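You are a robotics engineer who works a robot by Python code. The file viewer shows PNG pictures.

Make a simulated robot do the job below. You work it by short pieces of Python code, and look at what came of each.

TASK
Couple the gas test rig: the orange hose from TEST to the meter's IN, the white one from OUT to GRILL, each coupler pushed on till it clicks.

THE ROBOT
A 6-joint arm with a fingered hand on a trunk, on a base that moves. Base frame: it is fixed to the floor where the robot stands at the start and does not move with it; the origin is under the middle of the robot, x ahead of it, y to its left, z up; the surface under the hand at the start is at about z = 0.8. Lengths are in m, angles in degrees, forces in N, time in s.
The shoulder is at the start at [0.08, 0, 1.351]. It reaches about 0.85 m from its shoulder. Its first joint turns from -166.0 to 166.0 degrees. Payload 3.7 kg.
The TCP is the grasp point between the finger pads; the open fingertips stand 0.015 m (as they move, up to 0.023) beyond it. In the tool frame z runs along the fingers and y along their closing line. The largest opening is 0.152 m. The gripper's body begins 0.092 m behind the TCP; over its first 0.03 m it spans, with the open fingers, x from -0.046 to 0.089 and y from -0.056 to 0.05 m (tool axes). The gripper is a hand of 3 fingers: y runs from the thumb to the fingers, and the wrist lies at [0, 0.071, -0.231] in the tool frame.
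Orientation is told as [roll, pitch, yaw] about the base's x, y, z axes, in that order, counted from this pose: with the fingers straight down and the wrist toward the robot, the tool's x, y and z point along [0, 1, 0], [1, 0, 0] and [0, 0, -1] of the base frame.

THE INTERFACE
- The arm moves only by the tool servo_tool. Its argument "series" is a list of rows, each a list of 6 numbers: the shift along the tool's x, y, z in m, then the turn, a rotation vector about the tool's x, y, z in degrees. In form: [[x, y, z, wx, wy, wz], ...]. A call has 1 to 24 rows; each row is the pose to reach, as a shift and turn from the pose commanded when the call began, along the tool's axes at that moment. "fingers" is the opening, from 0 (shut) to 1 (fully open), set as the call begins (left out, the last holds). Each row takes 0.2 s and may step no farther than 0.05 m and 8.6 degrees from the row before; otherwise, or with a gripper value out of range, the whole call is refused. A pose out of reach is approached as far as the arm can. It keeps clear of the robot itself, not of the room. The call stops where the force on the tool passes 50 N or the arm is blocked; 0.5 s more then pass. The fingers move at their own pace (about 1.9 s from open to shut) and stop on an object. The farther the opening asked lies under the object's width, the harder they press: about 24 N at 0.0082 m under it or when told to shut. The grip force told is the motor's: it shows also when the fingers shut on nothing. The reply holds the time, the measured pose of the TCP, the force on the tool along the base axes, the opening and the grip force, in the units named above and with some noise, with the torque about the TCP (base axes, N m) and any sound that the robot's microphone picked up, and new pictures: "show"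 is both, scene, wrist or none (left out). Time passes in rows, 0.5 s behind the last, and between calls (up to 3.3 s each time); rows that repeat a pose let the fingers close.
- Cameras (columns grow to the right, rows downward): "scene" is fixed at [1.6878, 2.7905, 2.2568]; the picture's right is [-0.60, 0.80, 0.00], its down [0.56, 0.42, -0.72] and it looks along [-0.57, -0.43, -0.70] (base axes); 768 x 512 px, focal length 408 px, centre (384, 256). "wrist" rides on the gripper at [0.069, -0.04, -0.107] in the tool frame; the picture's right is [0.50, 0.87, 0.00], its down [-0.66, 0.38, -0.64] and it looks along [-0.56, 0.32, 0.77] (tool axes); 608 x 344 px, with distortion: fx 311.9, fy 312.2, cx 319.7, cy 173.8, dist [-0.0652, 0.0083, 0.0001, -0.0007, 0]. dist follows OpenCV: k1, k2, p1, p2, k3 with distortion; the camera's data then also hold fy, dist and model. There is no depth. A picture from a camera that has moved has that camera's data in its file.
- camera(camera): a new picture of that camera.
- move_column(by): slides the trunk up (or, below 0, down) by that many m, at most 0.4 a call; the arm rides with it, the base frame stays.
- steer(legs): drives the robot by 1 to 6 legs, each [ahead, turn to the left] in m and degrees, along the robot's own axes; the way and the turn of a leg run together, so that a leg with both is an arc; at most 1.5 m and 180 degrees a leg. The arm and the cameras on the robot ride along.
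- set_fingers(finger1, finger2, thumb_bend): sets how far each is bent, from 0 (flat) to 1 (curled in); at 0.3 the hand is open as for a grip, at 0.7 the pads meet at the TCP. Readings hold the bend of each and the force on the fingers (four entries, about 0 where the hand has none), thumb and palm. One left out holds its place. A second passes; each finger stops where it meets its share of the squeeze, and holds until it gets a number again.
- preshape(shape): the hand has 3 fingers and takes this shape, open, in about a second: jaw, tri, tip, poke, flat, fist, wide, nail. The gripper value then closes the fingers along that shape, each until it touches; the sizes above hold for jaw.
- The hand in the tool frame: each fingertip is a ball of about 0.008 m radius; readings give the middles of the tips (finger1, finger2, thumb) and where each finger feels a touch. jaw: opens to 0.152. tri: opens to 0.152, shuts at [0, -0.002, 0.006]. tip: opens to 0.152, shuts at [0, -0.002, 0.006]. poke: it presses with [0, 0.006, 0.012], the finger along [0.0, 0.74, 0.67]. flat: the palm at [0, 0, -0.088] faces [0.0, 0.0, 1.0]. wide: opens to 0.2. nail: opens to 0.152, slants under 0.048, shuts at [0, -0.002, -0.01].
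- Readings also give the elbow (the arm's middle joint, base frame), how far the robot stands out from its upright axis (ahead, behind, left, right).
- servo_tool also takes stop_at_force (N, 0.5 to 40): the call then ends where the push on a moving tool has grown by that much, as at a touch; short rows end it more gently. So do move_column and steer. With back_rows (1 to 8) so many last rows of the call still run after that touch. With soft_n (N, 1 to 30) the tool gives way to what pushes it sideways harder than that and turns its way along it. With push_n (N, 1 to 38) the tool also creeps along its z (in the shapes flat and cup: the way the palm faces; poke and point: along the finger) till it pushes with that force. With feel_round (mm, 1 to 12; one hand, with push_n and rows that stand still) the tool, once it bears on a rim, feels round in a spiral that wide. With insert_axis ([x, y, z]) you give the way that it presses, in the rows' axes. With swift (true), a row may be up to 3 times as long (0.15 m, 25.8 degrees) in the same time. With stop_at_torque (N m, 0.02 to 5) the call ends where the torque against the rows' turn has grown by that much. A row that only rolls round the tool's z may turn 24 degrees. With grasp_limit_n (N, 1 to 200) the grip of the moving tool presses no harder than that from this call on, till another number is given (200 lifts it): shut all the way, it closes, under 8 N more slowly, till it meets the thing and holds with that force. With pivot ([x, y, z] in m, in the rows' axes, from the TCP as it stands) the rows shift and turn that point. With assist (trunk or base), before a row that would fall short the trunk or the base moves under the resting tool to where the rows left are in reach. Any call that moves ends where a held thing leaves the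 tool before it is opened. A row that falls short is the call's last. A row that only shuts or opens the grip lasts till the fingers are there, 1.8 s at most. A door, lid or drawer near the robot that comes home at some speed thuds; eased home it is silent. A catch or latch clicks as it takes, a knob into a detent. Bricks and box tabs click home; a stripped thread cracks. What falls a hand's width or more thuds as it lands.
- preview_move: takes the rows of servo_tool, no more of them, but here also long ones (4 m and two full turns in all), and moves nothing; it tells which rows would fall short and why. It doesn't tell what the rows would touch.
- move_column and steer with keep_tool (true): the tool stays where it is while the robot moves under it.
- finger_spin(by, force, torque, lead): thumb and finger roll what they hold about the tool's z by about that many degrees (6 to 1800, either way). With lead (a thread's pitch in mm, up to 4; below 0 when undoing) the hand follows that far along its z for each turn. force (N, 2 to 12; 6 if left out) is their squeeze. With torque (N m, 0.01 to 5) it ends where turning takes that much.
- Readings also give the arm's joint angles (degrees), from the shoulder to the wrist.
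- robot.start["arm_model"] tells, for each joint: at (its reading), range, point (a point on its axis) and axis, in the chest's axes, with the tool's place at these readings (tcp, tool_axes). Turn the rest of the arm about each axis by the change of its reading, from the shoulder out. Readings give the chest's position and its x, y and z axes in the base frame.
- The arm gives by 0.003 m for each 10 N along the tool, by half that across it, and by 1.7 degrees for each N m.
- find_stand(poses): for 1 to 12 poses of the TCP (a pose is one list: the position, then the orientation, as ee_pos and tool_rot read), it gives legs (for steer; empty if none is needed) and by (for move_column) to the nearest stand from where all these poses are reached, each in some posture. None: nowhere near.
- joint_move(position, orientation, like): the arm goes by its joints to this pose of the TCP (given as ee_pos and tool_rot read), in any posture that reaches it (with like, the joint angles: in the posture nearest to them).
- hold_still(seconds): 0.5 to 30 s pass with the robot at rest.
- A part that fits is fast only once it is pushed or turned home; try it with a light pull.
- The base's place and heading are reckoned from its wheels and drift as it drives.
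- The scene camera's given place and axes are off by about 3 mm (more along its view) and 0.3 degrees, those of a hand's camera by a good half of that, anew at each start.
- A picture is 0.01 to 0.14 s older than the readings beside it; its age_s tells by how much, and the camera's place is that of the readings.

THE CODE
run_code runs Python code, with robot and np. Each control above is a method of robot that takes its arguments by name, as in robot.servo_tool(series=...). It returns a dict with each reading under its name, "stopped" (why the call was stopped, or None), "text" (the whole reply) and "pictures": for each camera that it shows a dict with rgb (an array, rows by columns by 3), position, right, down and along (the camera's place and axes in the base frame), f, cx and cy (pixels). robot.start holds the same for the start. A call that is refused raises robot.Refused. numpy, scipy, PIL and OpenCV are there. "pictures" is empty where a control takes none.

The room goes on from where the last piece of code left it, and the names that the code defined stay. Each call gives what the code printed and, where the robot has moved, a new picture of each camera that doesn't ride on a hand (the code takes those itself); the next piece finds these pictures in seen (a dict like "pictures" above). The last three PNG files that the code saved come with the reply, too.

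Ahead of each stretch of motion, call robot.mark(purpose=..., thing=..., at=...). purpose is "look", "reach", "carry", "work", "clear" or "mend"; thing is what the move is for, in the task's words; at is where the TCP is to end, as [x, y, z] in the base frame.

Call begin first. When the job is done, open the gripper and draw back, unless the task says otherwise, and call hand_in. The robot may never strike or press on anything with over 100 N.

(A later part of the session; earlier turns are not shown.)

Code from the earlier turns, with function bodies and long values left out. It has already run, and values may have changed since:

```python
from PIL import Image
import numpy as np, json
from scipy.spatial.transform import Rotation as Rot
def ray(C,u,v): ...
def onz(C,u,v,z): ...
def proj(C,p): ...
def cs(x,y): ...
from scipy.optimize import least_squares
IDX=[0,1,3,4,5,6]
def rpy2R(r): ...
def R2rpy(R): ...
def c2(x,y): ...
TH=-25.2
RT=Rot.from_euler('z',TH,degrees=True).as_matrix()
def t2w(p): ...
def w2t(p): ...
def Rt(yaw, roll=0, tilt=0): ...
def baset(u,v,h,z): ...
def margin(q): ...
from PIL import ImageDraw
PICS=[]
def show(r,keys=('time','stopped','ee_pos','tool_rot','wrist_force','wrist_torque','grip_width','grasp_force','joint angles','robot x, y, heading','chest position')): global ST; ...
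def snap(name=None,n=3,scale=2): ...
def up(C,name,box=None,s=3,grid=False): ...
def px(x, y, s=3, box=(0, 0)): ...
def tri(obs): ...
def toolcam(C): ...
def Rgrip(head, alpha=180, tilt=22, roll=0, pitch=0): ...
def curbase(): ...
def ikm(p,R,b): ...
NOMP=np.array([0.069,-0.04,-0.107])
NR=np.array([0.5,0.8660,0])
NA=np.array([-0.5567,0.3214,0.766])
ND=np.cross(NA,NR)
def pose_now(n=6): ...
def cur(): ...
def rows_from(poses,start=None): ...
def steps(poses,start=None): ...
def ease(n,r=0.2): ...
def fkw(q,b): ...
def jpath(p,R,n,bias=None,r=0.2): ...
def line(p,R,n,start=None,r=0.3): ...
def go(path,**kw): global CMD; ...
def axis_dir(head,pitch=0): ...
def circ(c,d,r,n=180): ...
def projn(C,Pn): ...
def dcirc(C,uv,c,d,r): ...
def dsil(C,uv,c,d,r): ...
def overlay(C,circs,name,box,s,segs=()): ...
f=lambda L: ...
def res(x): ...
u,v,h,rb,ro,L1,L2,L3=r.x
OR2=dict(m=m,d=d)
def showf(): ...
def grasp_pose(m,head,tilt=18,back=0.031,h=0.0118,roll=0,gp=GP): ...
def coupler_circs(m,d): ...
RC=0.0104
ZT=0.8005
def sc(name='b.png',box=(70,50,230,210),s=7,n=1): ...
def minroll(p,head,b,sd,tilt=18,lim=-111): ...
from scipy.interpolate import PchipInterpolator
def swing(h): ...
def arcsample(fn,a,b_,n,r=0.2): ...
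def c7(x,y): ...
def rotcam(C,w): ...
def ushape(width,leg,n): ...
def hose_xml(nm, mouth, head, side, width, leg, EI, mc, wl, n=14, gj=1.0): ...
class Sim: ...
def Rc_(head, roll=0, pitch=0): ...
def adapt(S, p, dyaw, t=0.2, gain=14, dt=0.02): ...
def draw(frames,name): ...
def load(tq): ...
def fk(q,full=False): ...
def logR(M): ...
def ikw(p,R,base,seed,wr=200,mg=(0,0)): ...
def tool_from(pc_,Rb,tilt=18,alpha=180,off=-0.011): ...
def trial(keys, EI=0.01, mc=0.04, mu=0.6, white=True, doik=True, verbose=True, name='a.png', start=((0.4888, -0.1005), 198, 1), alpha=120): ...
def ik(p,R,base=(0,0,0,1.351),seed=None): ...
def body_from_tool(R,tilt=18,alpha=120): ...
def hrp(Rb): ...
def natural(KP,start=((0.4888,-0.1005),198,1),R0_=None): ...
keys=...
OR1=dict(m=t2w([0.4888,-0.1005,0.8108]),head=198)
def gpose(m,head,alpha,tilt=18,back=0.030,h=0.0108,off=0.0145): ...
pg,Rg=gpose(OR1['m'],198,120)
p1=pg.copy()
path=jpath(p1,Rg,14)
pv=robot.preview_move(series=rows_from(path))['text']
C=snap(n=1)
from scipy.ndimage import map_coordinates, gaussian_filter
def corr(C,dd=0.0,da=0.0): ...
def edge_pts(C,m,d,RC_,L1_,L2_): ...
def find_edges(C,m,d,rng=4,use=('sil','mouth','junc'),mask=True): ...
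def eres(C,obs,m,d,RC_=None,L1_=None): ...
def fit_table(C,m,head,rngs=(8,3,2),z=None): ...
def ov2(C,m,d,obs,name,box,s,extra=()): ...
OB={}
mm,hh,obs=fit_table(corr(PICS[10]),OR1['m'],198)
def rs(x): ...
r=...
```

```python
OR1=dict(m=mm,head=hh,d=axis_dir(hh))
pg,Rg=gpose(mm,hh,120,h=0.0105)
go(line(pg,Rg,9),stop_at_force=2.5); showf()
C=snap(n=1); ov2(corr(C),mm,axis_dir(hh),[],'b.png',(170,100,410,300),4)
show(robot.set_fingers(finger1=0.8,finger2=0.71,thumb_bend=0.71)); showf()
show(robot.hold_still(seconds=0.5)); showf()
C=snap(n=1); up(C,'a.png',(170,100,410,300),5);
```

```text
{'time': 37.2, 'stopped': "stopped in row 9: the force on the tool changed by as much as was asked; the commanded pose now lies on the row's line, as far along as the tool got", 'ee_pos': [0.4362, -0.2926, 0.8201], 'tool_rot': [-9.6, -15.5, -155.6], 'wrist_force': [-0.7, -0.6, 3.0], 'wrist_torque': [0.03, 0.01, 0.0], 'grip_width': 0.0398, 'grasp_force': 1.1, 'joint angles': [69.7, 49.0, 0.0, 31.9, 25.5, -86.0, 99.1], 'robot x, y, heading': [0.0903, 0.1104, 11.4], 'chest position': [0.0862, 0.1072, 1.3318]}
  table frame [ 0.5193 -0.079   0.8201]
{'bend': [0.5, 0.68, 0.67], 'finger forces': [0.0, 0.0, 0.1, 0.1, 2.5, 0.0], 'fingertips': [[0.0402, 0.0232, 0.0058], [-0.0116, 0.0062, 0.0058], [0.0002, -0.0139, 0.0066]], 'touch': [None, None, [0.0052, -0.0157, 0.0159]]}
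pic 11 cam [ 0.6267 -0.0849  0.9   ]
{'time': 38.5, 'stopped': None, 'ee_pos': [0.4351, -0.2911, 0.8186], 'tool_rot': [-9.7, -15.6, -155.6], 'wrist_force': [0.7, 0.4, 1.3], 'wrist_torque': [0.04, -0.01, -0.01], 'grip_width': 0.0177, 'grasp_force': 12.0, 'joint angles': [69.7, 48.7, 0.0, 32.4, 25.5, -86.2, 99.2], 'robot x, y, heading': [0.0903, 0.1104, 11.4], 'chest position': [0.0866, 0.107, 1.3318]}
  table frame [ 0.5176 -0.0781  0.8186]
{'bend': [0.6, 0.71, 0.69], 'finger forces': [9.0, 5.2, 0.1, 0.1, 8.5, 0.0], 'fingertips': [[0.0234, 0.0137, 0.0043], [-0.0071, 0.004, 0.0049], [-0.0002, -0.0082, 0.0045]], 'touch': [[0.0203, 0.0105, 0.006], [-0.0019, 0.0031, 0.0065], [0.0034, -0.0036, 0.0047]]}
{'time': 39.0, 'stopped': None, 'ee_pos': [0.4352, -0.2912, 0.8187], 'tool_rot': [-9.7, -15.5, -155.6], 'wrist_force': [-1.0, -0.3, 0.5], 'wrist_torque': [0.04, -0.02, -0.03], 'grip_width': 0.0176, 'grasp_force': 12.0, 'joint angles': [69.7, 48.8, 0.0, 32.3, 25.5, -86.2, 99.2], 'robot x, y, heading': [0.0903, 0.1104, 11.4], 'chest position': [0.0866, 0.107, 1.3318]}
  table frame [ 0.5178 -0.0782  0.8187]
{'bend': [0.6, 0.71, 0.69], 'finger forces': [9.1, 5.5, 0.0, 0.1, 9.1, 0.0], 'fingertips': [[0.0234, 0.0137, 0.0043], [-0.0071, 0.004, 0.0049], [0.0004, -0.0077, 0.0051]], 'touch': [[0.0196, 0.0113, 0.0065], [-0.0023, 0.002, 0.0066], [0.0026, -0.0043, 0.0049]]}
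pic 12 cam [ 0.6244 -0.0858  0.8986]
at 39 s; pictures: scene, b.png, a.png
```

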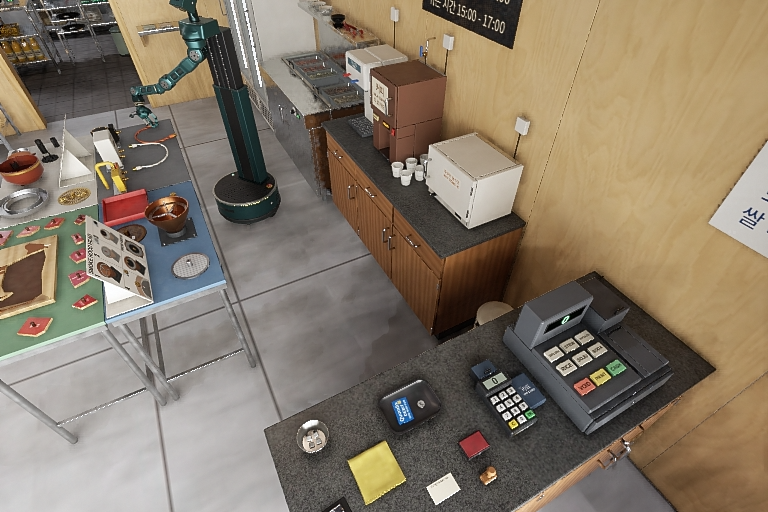

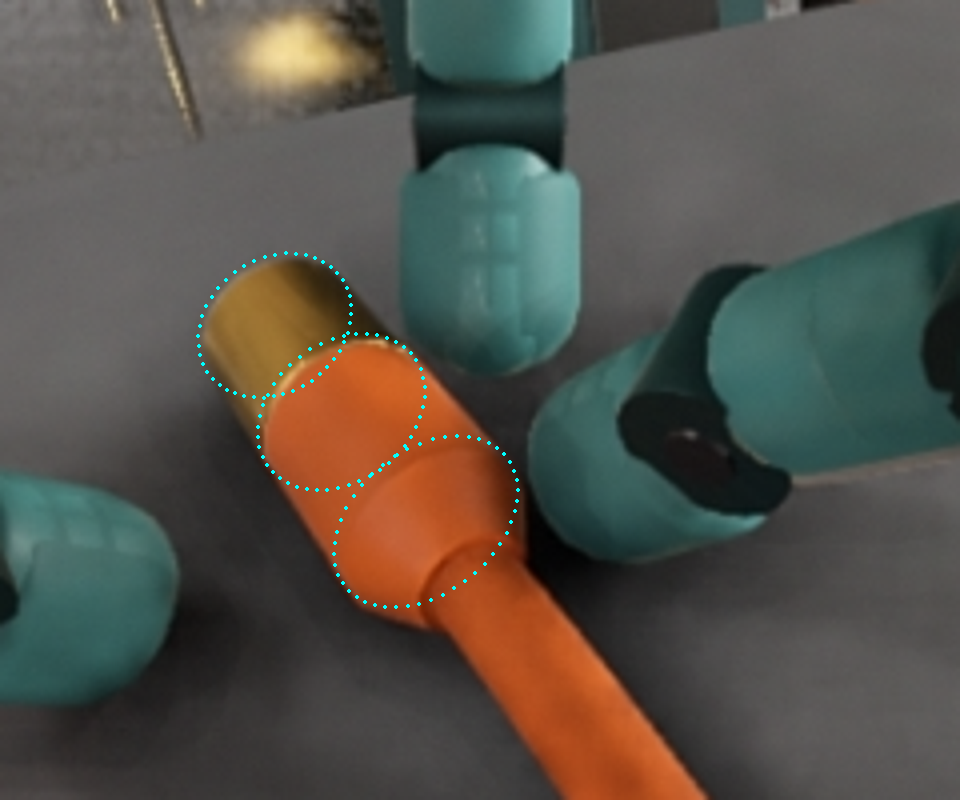

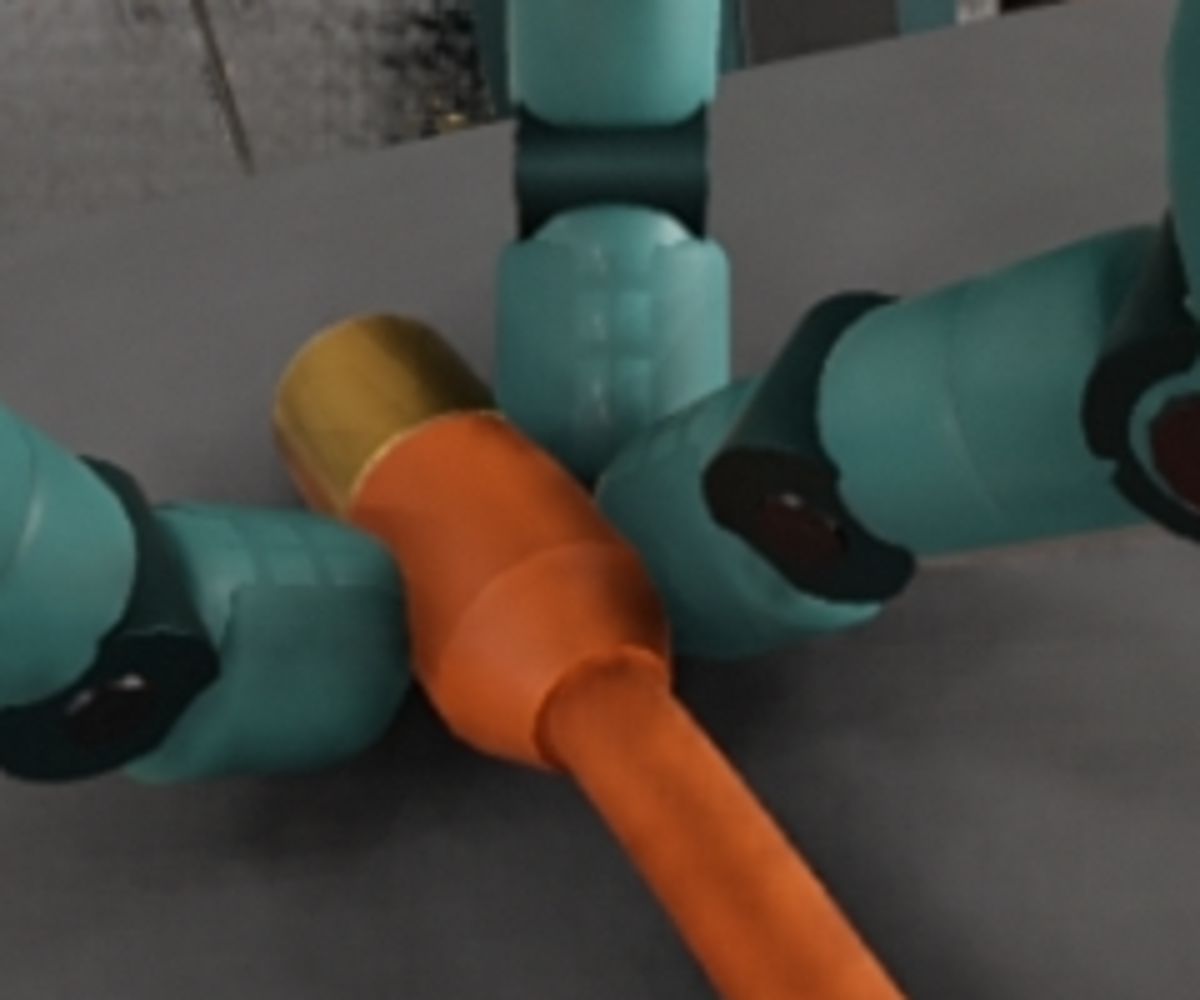

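```python
show(robot.set_fingers(finger1=0.56,finger2=0.68,thumb_bend=0.682)); showf()
pc,Rc=cur(); dtip=OR1['d']; piv=pc+Rc@np.array([-0.0056,-0.0032,0.006])
def rot_about(p,R,piv,axis,deg):
    M=Rot.from_rotvec(np.array(axis)*np.radians(deg)).as_matrix(); return piv+M@(p-piv),M@R
for sg in (1,-1):
    p_,R_=rot_about(pc,Rc,piv,dtip,8*sg); print(sg,(p_+R_@np.array(ST['fingertips'][0]))[2],(pc+Rc@np.array(ST['fingertips'][0]))[2],hrp(body_from_tool(R_)),ik(p_,R_,curbase(),ST['joint angles']))
C=snap(n=1); up(C,'a.png',(170,100,410,300),5);
```

```text
{'time': 40.0, 'stopped': None, 'ee_pos': [0.4353, -0.2913, 0.8189], 'tool_rot': [-9.7, -15.5, -155.6], 'wrist_force': [-0.5, 0.8, 0.5], 'wrist_torque': [0.01, -0.06, -0.02], 'grip_width': 0.0282, 'grasp_force': 0.0, 'joint angles': [69.7, 48.7, 0.0, 32.4, 25.5, -86.2, 99.2], 'robot x, y, heading': [0.0903, 0.1104, 11.4], 'chest position': [0.0865, 0.1071, 1.3318]}
  table frame [ 0.5179 -0.0782  0.8189]
{'bend': [0.56, 0.68, 0.68], 'finger forces': [0.1, 0.0, 0.0, 0.1, 0.0, 0.0], 'fingertips': [[0.0313, 0.0182, 0.006], [-0.011, 0.0061, 0.0052], [0.0002, -0.0129, 0.0066]]}
1 0.8189218261602754 0.8129827002986595 (np.float64(198.18452101372785), np.float64(-7.599542429790371), np.float64(0.20547515016490864)) (array([ 67.2705,  39.3979,   0.    ,  51.735 ,  20.446 , -88.7653,
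       103.1333]), np.float64(5.2957673967971e-13))
-1 0.807048873240014 0.8129827002986595 (np.float64(198.24503576767094), np.float64(8.40055929698516), np.float64(0.22510797123580364)) (array([ 71.806 ,  57.0028,   0.    ,  13.5   ,  30.2872, -81.483 ,
        93.1198]), np.float64(12.706911353862163))
pic 13 cam [ 0.6244 -0.0858  0.8988]
at 40 s; pictures: scene, a.png
```

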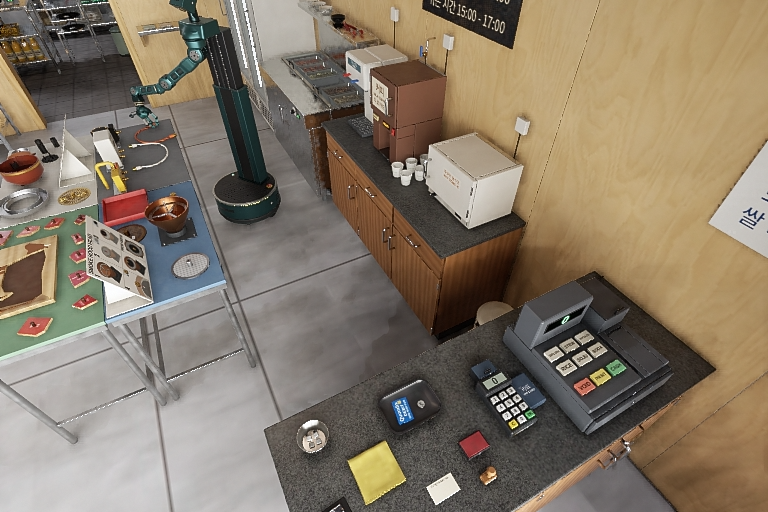

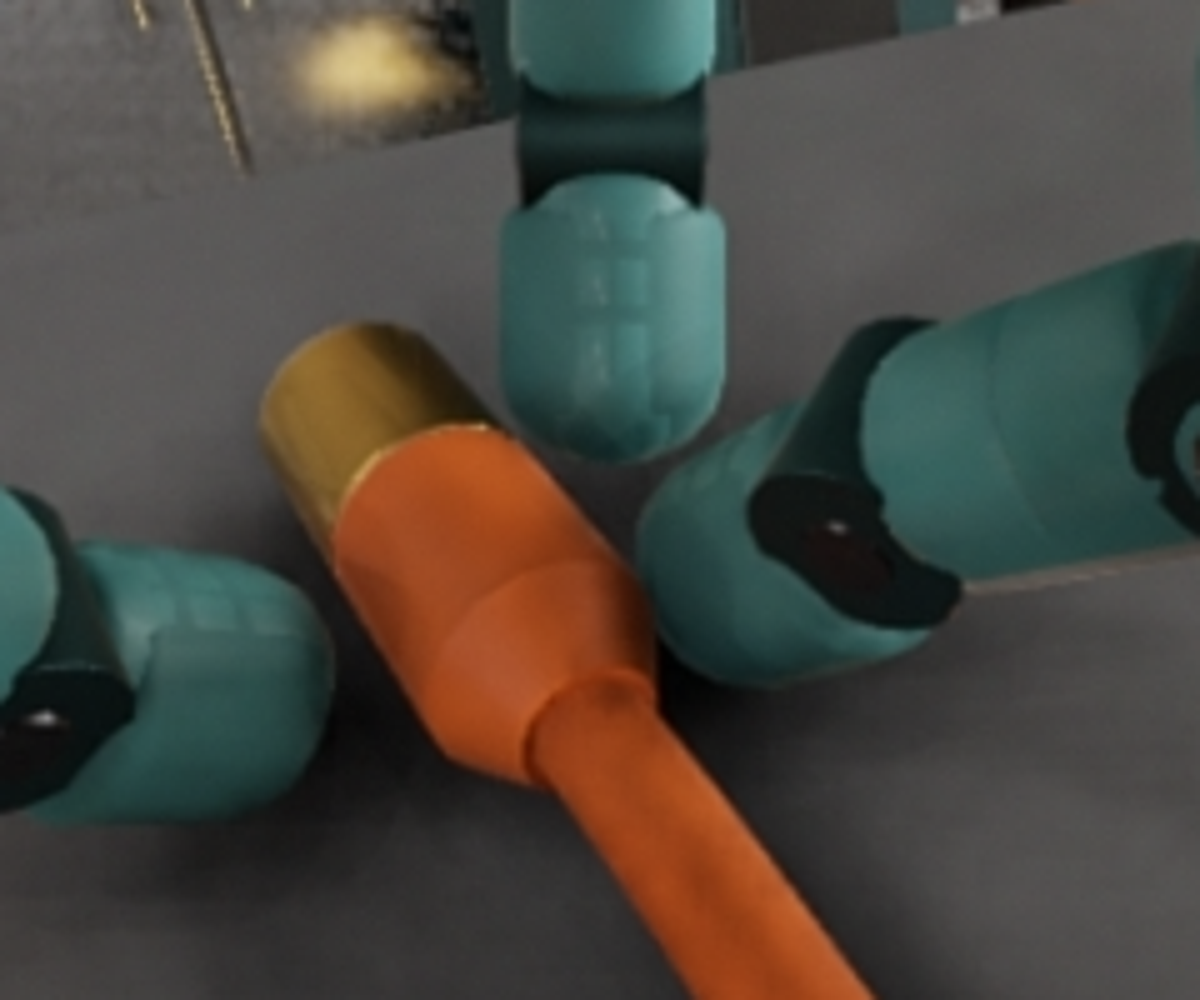

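```python
p_,R_=rot_about(pc,Rc,piv,dtip,-4.0)
side=np.cross([0,0,1],dtip)
for sg in (1,-1):
    p3,R3=rot_about(p_,R_,piv,side,1.5*sg); print(sg,hrp(body_from_tool(R3)),ik(p3-[0,0,.001],R3,curbase(),ST['joint angles']))
p3,R3=rot_about(p_,R_,piv,side,1.5); p3=p3-[0,0,0.001]
assert hrp(body_from_tool(R3))[2]<0
go(line(p3,R3,4),stop_at_force=2.5); showf()
show(robot.servo_tool(series=[[0]*6],fingers=0)); showf()
show(robot.hold_still(seconds=0.5)); showf()
C=snap(n=1); up(C,'a.png',(170,100,410,300),5);
```

```text
1 (np.float64(198.22941607058561), np.float64(4.401975466123149), np.float64(-1.2782013468633704)) (array([ 71.3266,  56.8191,   0.    ,  13.5   ,  29.464 , -79.5321,
        92.699 ]), np.float64(1.6666346799428318))
-1 (np.float64(198.22940487635037), np.float64(4.3990847079765905), np.float64(1.7217972607282825)) (array([ 70.2738,  56.9795,   0.    ,  13.5   ,  27.2049, -79.5   ,
        94.8519]), np.float64(6.335366066843919))
{'time': 41.3, 'stopped': None, 'ee_pos': [0.4348, -0.2908, 0.8181], 'tool_rot': [-11.8, -12.5, -155.1], 'wrist_force': [-1.2, 0.2, 1.8], 'wrist_torque': [0.01, -0.02, 0.01], 'grip_width': 0.0278, 'grasp_force': 0.8, 'joint angles': [71.2, 54.5, 0.0, 19.3, 28.8, -82.2, 94.6], 'robot x, y, heading': [0.0903, 0.1104, 11.4], 'chest position': [0.0863, 0.1073, 1.3318]}
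  table frame [ 0.5172 -0.078   0.8181]
{'bend': [0.56, 0.68, 0.68], 'finger forces': [0.1, 0.0, 0.1, 0.1, 1.9, 0.0], 'fingertips': [[0.0303, 0.0183, 0.0056], [-0.011, 0.0061, 0.0052], [0.0, -0.0129, 0.0061]], 'touch': [None, None, [0.0049, -0.0145, 0.016]]}
{'time': 42.7, 'stopped': None, 'ee_pos': [0.4358, -0.2903, 0.8182], 'tool_rot': [-11.9, -12.5, -155.0], 'wrist_force': [-0.1, 0.3, 0.0], 'wrist_torque': [0.02, 0.01, -0.01], 'grip_width': 0.0099, 'grasp_force': 24.0, 'joint angles': [71.2, 54.4, 0.0, 19.2, 28.8, -82.1, 94.6], 'robot x, y, heading': [0.0903, 0.1104, 11.4], 'chest position': [0.0865, 0.1071, 1.3318]}
  table frame [ 0.5179 -0.0771  0.8182]
{'bend': [0.6, 0.71, 0.7], 'finger forces': [20.4, 0.0, 0.0, 0.1, 0.0, 0.1], 'fingertips': [[0.0251, 0.0144, 0.0049], [-0.0054, 0.0037, 0.0049], [0.0003, -0.0061, 0.0055]], 'touch': [[0.0192, 0.0121, 0.0042], None, None]}
{'time': 43.2, 'stopped': None, 'ee_pos': [0.436, -0.2905, 0.8184], 'tool_rot': [-11.8, -12.5, -155.0], 'wrist_force': [0.0, -0.3, 0.4], 'wrist_torque': [-0.01, -0.01, -0.05], 'grip_width': 0.0099, 'grasp_force': 23.8, 'joint angles': [71.2, 54.4, 0.0, 19.2, 28.8, -82.1, 94.6], 'robot x, y, heading': [0.0903, 0.1104, 11.4], 'chest position': [0.0865, 0.107, 1.3318]}
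  table frame [ 0.5182 -0.0772  0.8184]
{'bend': [0.6, 0.71, 0.7], 'finger forces': [20.5, 0.0, 0.1, 0.0, 0.1, 0.1], 'fingertips': [[0.0251, 0.0144, 0.0049], [-0.0054, 0.0037, 0.0049], [0.0003, -0.0061, 0.0055]], 'touch': [[0.0202, 0.0117, 0.0053], None, None]}
pic 14 cam [ 0.6234 -0.0918  0.8982]
at 43 s; pictures: scene, a.png
```

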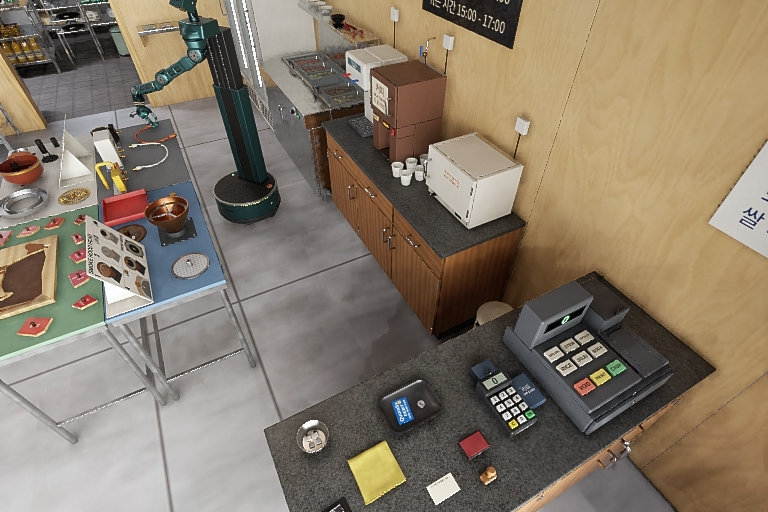

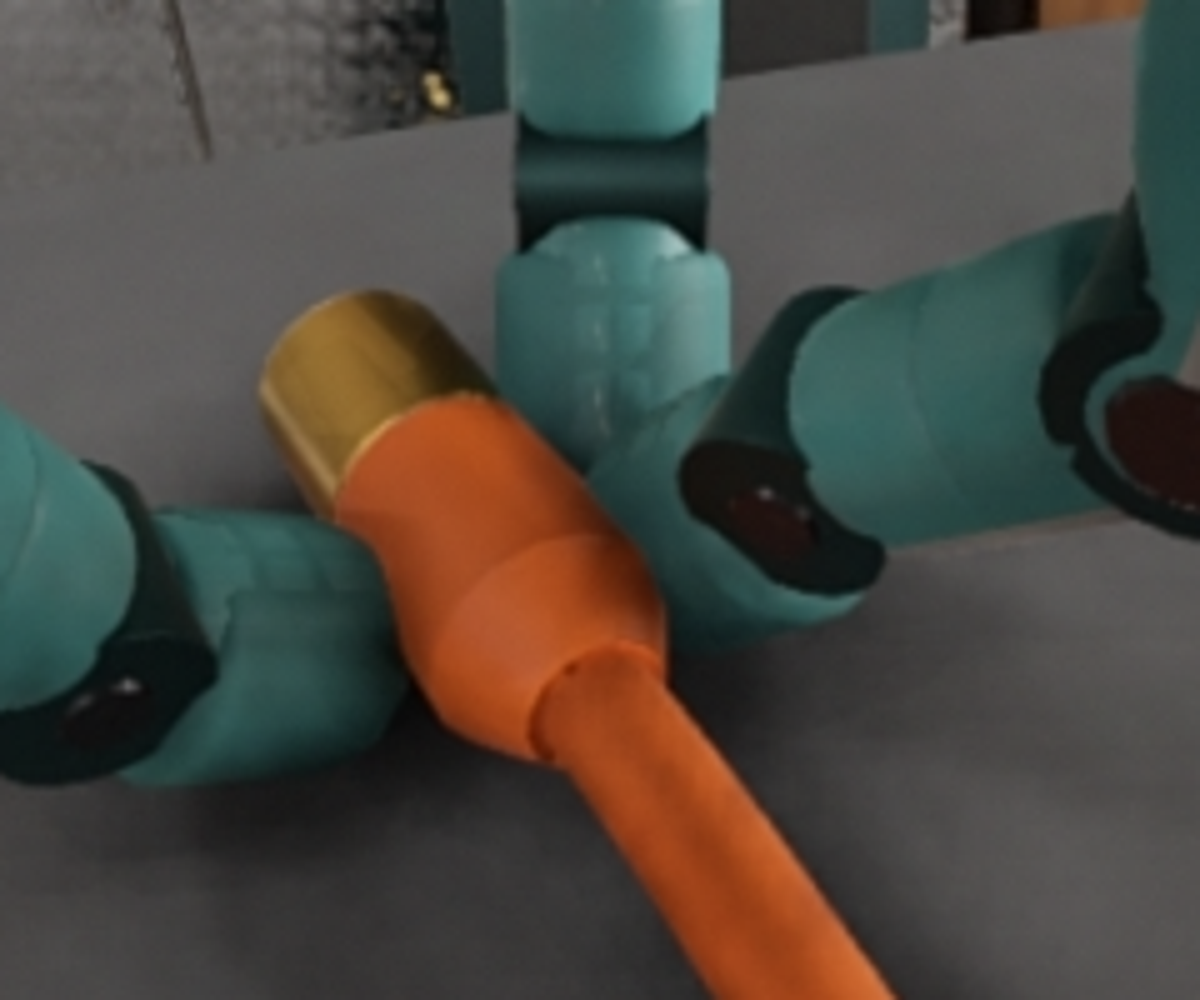

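```python
CTN=dict(PICS[0]); CTN.update(position=NOMP.copy(),right=NR,down=ND,along=NA)
tc=np.array([toolcam(C) for C in PICS]); print(tc.mean(0),tc.std(0)[0])
CTN['position']=tc.mean(0)[0]; M_=Rot.from_matrix(np.c_[tc.mean(0)[1],tc.mean(0)[2],tc.mean(0)[3]]).as_matrix(); CTN['right'],CTN['down'],CTN['along']=M_.T
def toolview(C):
    D=corr(CTN); D['rgb']=C['rgb']; return D
def fit_hand(C,m,d,rngs=(4,2.5,2),show_=None,prior=None):
    D=toolview(C); e1=np.cross(d,[0,0,1.]); e1/=np.linalg.norm(e1); e2=np.cross(d,e1); x=np.r_[m,0,0]
    dv=lambda x:(d+x[3]*e1+x[4]*e2)/np.linalg.norm(d+x[3]*e1+x[4]*e2)
    for rg in rngs:
        obs=find_edges(D,x[:3],dv(x),rg,use=('sil','mouth','junc','cone'))
        r=least_squares(lambda x:eres(D,obs,x[:3],dv(x)),x,x_scale=[.001,.001,.001,.02,.02],loss='soft_l1',f_scale=0.4); x=r.x
    print('in hand: mouth',x[:3],'dir',dv(x),'n',len(obs),'rms',np.sqrt(np.mean(r.fun**2)).round(2),'moved',np.round((x[:3]-m)*1000,1),'turned',np.degrees(x[3:]).round(1))
    if show_: ov2(D,x[:3],dv(x),obs,show_,(190,110,390,290),6)
    return x[:3],dv(x)
pc,Rc=cur(); mm,hh,obs=fit_table(corr(PICS[-1]),OR1['m'],OR1['head'],rngs=(6,3,2))
mt,dt=Rc.T@(mm-pc),Rc.T@axis_dir(hh); print(mt,dt)
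HM,HD=fit_hand(PICS[-1],mt,dt,show_='a.png'); print(w2t(pc+Rc@HM),RT.T@Rc@HD)
```

```text
[[ 0.0694 -0.0401 -0.1066]
 [ 0.5005  0.8657 -0.0002]
 [-0.6626  0.3829 -0.6437]
 [-0.5572  0.3223  0.7653]] [0.0006 0.001  0.0007]
fit [  0.4901  -0.1013 197.5001] n 33 rms 0.25
[-0.003   0.034   0.0162] [-0.4916  0.8216  0.2888]
in hand: mouth [-0.004   0.0318  0.0172] dir [-0.5318  0.7878  0.3106] n 29 rms 0.69 moved [-1.  -2.2  1.1] turned [-3.  -1.3]
[ 0.4904 -0.099   0.8096] [-0.9682 -0.2495 -0.0202]
at 43 s; pictures: a.png
```

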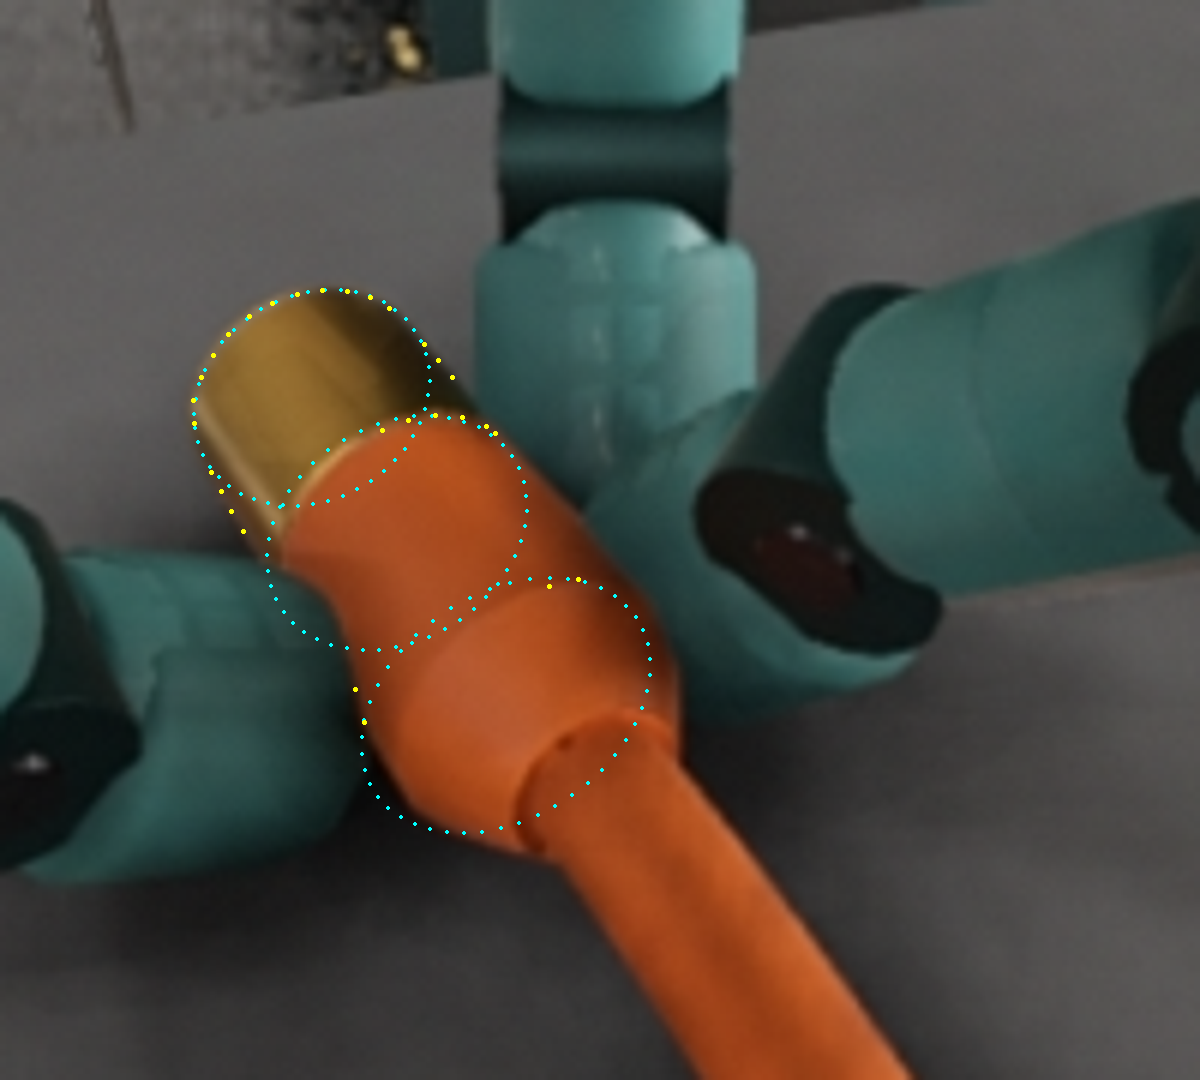

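```python
def find_edges2(C,m,d,rng,opp):
    img=gaussian_filter(C['rgb'].astype(float),(0.6,0.6,0)); obs=[]
    for nm,p,tg,n in edge_pts(C,m,d,RC,L1,L2):
        s_=(m-p)@d
        if s_>0.017 and n@opp>0.80: continue
        if nm=='sil' and n@opp>0.3 and s_>0.017: continue
        a,b_=projn(C,[p,p+tg*0.0005]); t=(b_-a)/np.linalg.norm(b_-a); nn=np.array([-t[1],t[0]])
        s=np.arange(-rng,rng+.01,0.1); Q=a+np.outer(s,nn)
        v=np.mean([[map_coordinates(img[...,k],[Q[:,1]+j*t[1],Q[:,0]+j*t[0]],order=3,prefilter=False) for k in range(3)] for j in(-1,0,1)],0)
        ch=np.array([v[0]-v[2],v[0]-v[1],0.5*v.mean(0)]); g=np.sqrt((np.gradient(ch,axis=1)**2).sum(0))*10; i=np.argmax(g)
        if 3<i<len(s)-4 and g[i]>2.5: obs.append((nm,Q[i]))
    return obs
def fit_hand(C,m,d,opp,rngs=(4,2.5,2),show_=None,box=(190,110,390,290),extra=()):
    D=toolview(C); e1=np.cross(d,[0,0,1.]); e1/=np.linalg.norm(e1); e2=np.cross(d,e1); x=np.r_[m,0,0]
    dv=lambda x:(d+x[3]*e1+x[4]*e2)/np.linalg.norm(d+x[3]*e1+x[4]*e2)
    for rg in rngs:
        obs=find_edges2(D,x[:3],dv(x),rg,opp)
        r=least_squares(lambda x:eres(D,obs,x[:3],dv(x)),x,x_scale=[.001,.001,.001,.02,.02],loss='cauchy',f_scale=0.5); x=r.x
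    print('in hand: mouth',x[:3],'dir',dv(x),'n',len(obs),'med',np.median(np.abs(r.fun)).round(2),'moved',np.round((x[:3]-m)*1000,1),'turned',np.degrees(x[3:]).round(1))
    if show_: ov2(D,x[:3],dv(x),obs,show_,box,6,extra)
    return x[:3],dv(x)
OPP=np.array([.866,.5,0])
HM,HD=fit_hand(PICS[-1],mt,dt,OPP,show_='a.png'); print(w2t(pc+Rc@HM),RT.T@Rc@HD)
# grip frame: tool pose from coupler pose
Rb0=Rc_(197.5); pc0=w2t(mm-0.031*axis_dir(197.5))-[0,0,ZT]
def make_grip(Rb0,pc0,pc,Rc):
    Rrel=(RT@Rb0).T@Rc; prel=(RT@Rb0).T@(pc-t2w(pc0+[0,0,ZT]))
    return lambda p,Rb:(t2w(np.array(p)+[0,0,ZT])+RT@Rb@prel,RT@Rb@Rrel)
G=make_grip(Rb0,pc0,pc,Rc)
bnow=curbase(); print(w2t([bnow[0],bnow[1],0]),bnow[2]-TH,pc0)
sd=ST['joint angles']
for k in keys:
    q,e_=ik(*G(k[:3],Rc_(*k[3:6])),baset(*k[6:10]),sd); sd=q; print(k[:6],q[IDX].round(),round(e_,1))
```

```text
in hand: mouth [-0.004   0.0323  0.0175] dir [-0.4901  0.8266  0.2767] n 45 med 0.12 moved [-1.  -1.7  1.3] turned [0.2 0.7]
[ 0.49   -0.0993  0.8095] [-0.9522 -0.3051  0.0123]
[0.0327 0.1336 0.    ] 36.6 [ 0.5196 -0.0919  0.0104]
(0.518, -0.091, 0.0105, 198, 0, 0) [ 71.  52.  25.  29. -85.  96.] 0.0
(0.519, -0.089, 0.035, 199, 10, 11) [ 63.  48.  39.  14. -91. 106.] 0.0
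(0.519, -0.089, 0.145, 199, 10, 11) [ 63.  48.  39.  14. -91. 106.] 0.0
(0.53, -0.04, 0.225, 205, 36, 28) [  44.   36.   67.  -16. -105.  107.] 0.0
(0.56, 0.04, 0.33, 217, 64, 33) [  26.   24.   95.  -39. -104.   89.] 0.0
(0.59, 0.13, 0.41, 236, 80, 45) [ 15.  17. 111. -48. -96.  62.] 0.0
(0.61, 0.24, 0.455, 266, 82, 53) [ 10.  14. 125. -36. -91.  35.] 0.0
(0.615, 0.34, 0.46, 295, 78, 57) [ 11.  14. 127. -18. -87.  15.] 0.0
(0.615, 0.34, 0.46, 295, 78, 57) [ 59.  18. 120. -11. -83.  10.] 0.0
(0.615, 0.34, 0.46, 295, 78, 57) [125.  20. 117.  41. -94. -32.] 0.0
(0.615, 0.34, 0.46, 295, 78, 57) [ 47.   6. 138.  41. -99. -26.] 0.0
(0.6, 0.42, 0.38, 322, 70, 52) [  45.    2.  129.   48. -104.  -43.] 0.0
(0.6, 0.49, 0.26, 340, 55, 37) [  31.   -2.  120.   33. -105.  -44.] 0.0
(0.62, 0.55, 0.14, 352, 30, 22) [   5.    3.  105.    6. -104.  -28.] 0.0
(0.665, 0.58, 0.07, 360, 10, 6) [ -10.   24.   67.  -11. -105.  -20.] 0.0
(0.724, 0.58, 0.056, 360, 8, 0) [ -9.  53.  14. -12. -87. -17.] 0.4
at 43 s; pictures: a.png
```

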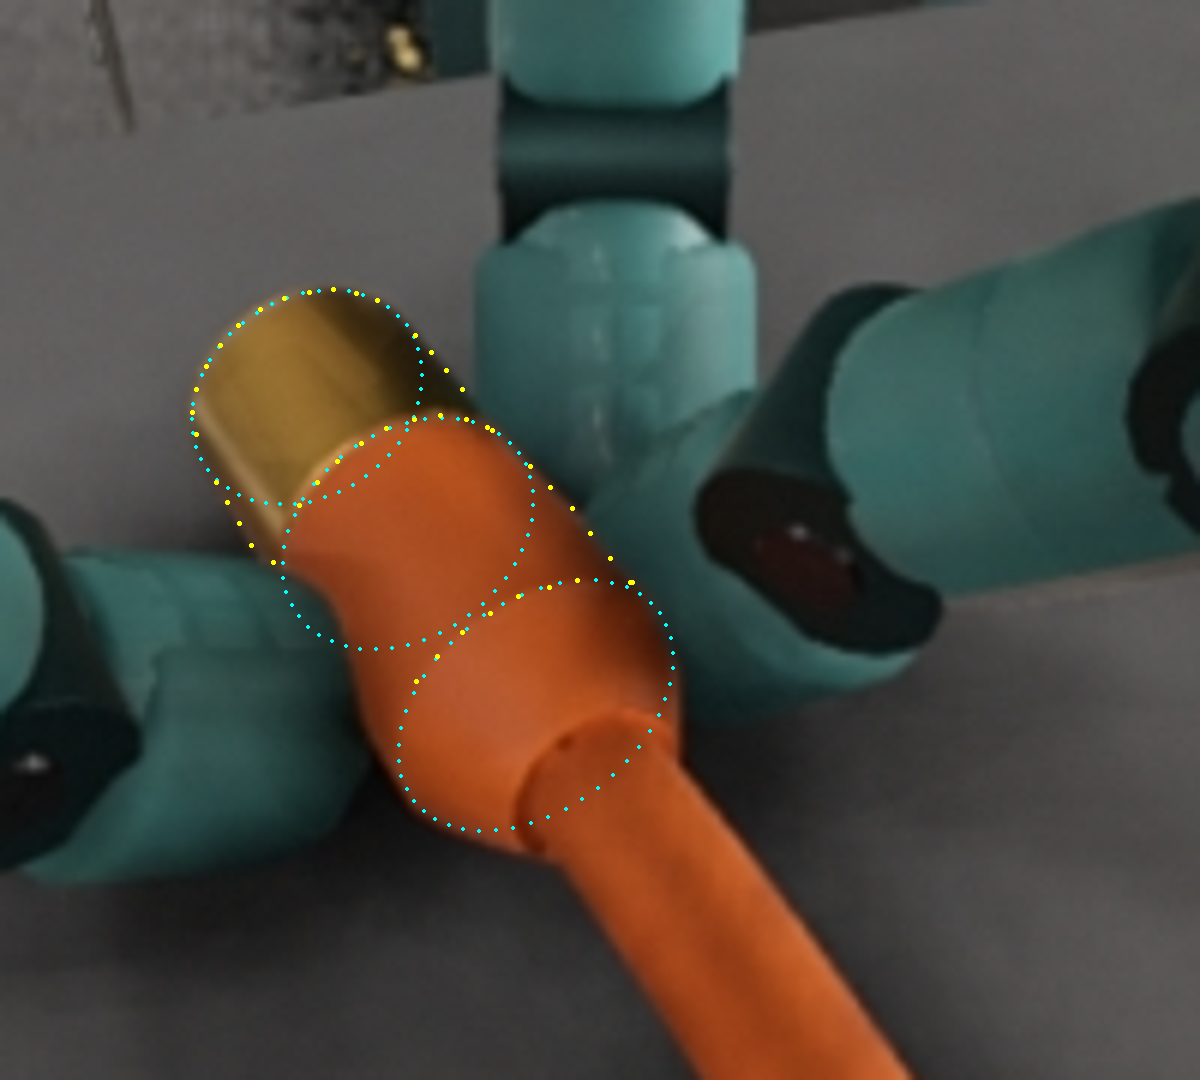

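```python
def keypath(K,n,r=0.2):
    K=np.array(K,float); fp=PchipInterpolator(np.arange(len(K)),K[:,:6])
    return arcsample(lambda t:G(fp(t)[:3],Rc_(*fp(t)[3:6])),0,len(K)-1,n,r)
robot.mark(purpose='carry',thing='orange hose coupler to TEST',at=t2w([0.665,0.58,0.875]).tolist())
k0=(*pc0,197.5,0,0); k1=(0.520,-0.090,0.035,199,10,12)
path=keypath([k0,k1],5); print(steps(path)); go(path)
show(robot.move_column(by=0.108)); showf()
C=snap(n=1); HM1,HD1=fit_hand(C,HM,HD,OPP,show_='a.png'); sc()
```

```text
(np.float64(0.004919561812366773), np.float64(3.588883998123556))
{'time': 44.4, 'stopped': None, 'ee_pos': [0.4374, -0.2885, 0.8394], 'tool_rot': [-10.4, -27.7, -153.1], 'wrist_force': [0.1, 0.1, -0.1], 'wrist_torque': [0.01, -0.02, -0.03], 'grip_width': 0.0099, 'grasp_force': 24.0, 'joint angles': [64.1, 51.2, 0.0, 30.6, 14.0, -87.5, 105.1], 'robot x, y, heading': [0.0903, 0.1104, 11.4], 'chest position': [0.0868, 0.1072, 1.3318]}
  table frame [ 0.5186 -0.0748  0.8394]
{'time': 46.4, 'stopped': None, 'ee_pos': [0.4369, -0.2893, 0.9464], 'tool_rot': [-10.4, -27.7, -153.1], 'wrist_force': [-0.2, 0.8, -0.6], 'wrist_torque': [0.02, 0.01, 0.01], 'grip_width': 0.0099, 'grasp_force': 24.0, 'joint angles': [64.1, 51.1, 0.0, 30.9, 13.9, -87.7, 105.1], 'robot x, y, heading': [0.0903, 0.1104, 11.4], 'chest position': [0.0863, 0.1072, 1.4386]}
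  table frame [ 0.5185 -0.0757  0.9464]
{'bend': [0.6, 0.71, 0.7], 'finger forces': [20.6, 0.0, 0.0, 0.1, 0.0, 0.0], 'fingertips': [[0.0251, 0.0144, 0.0049], [-0.0054, 0.0037, 0.0049], [0.0003, -0.0061, 0.0055]], 'touch': [[0.02, 0.0126, 0.0047], None, None]}
pic 15 cam [ 0.6372 -0.0686  1.0096]
in hand: mouth [-0.0036  0.0322  0.016 ] dir [-0.4901  0.835   0.2501] n 44 med 0.17 moved [ 0.4 -0.1 -1.5] turned [0.2 1.6]
at 46 s; pictures: scene, a.png, b.png
```

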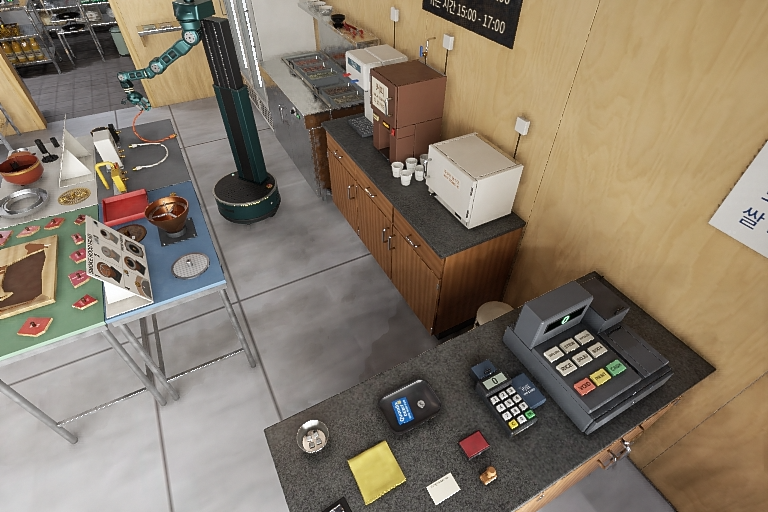

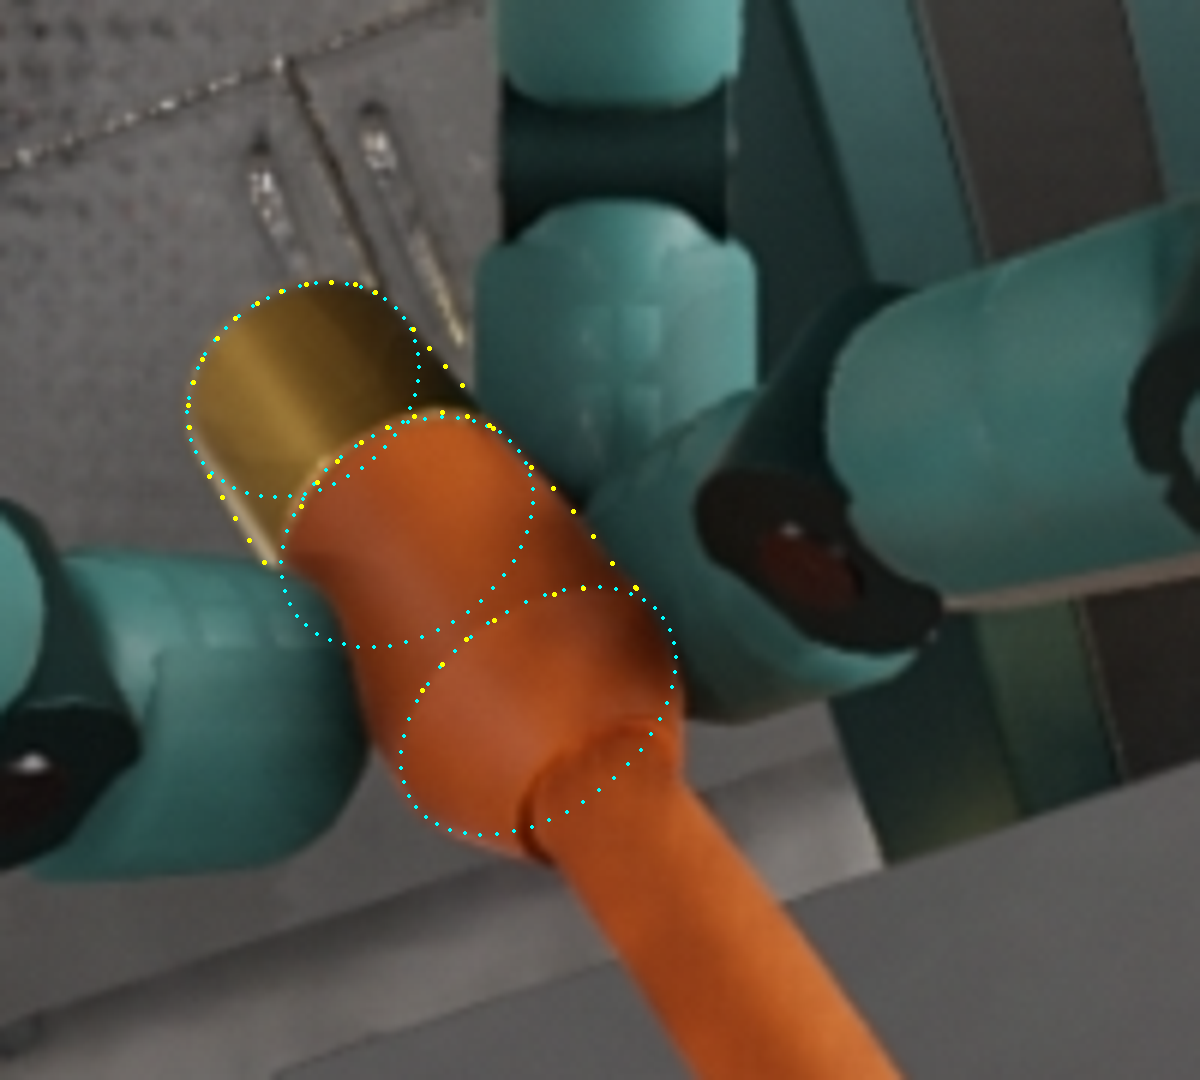

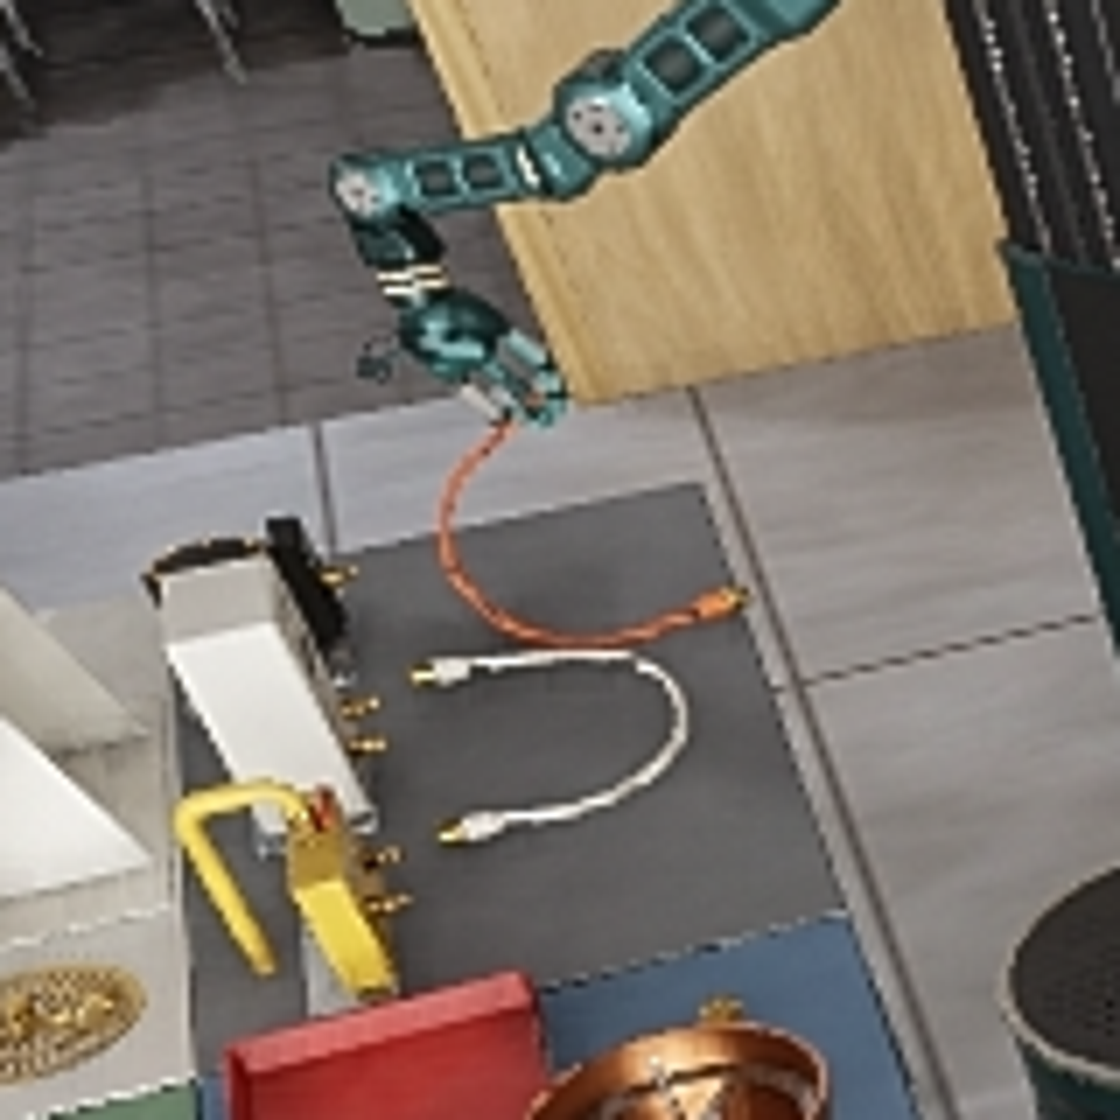

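```python
k2=(0.520,-0.090,0.142,199,10,12)
path=keypath([k2]+[k[:6] for k in keys[3:8]],24,r=0.15); print(steps(path))
pv=robot.preview_move(series=rows_from(path))['text']; print(pv)
if pv.startswith('every row'):
    go(path); showf(); C=snap(n=1); HM1,HD1=fit_hand(C,HM,HD,OPP,show_='a.png'); sc(box=(70,30,250,210),s=6)
```

```text
(np.float64(0.02956989562092646), np.float64(7.775063510150226))
every row is in reach
fingertips at the last pose, as now bent (base frame): [[0.703, 0.06, 1.266], [0.693, 0.032, 1.254], [0.695, 0.036, 1.246]]
{'time': 51.5, 'stopped': None, 'ee_pos': [0.6899, 0.0385, 1.2511], 'tool_rot': [174.0, -83.9, 164.0], 'wrist_force': [-0.2, 0.2, -1.7], 'wrist_torque': [0.01, 0.01, 0.0], 'grip_width': 0.0099, 'grasp_force': 24.3, 'joint angles': [11.0, 13.8, 0.0, 127.6, -18.1, -87.6, 14.2], 'robot x, y, heading': [0.0903, 0.1104, 11.4], 'chest position': [0.0863, 0.1075, 1.4386]}
  table frame [0.6078 0.3286 1.2511]
{'bend': [0.6, 0.71, 0.7], 'finger forces': [20.9, 0.1, 0.0, 0.0, 0.0, 0.0], 'fingertips': [[0.0236, 0.0151, 0.0051], [-0.0054, 0.0037, 0.0049], [0.0003, -0.0061, 0.0055]], 'touch': [[0.0199, 0.0116, 0.0058], None, None]}
pic 16 cam [0.502  0.3925 1.2002]
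in hand: mouth [-0.0029  0.0311  0.0156] dir [-0.4957  0.8281  0.2618] n 43 med 0.19 moved [ 1.1 -1.2 -1.9] turned [-0.2  0.9]
at 52 s; pictures: scene, a.png, b.png
```

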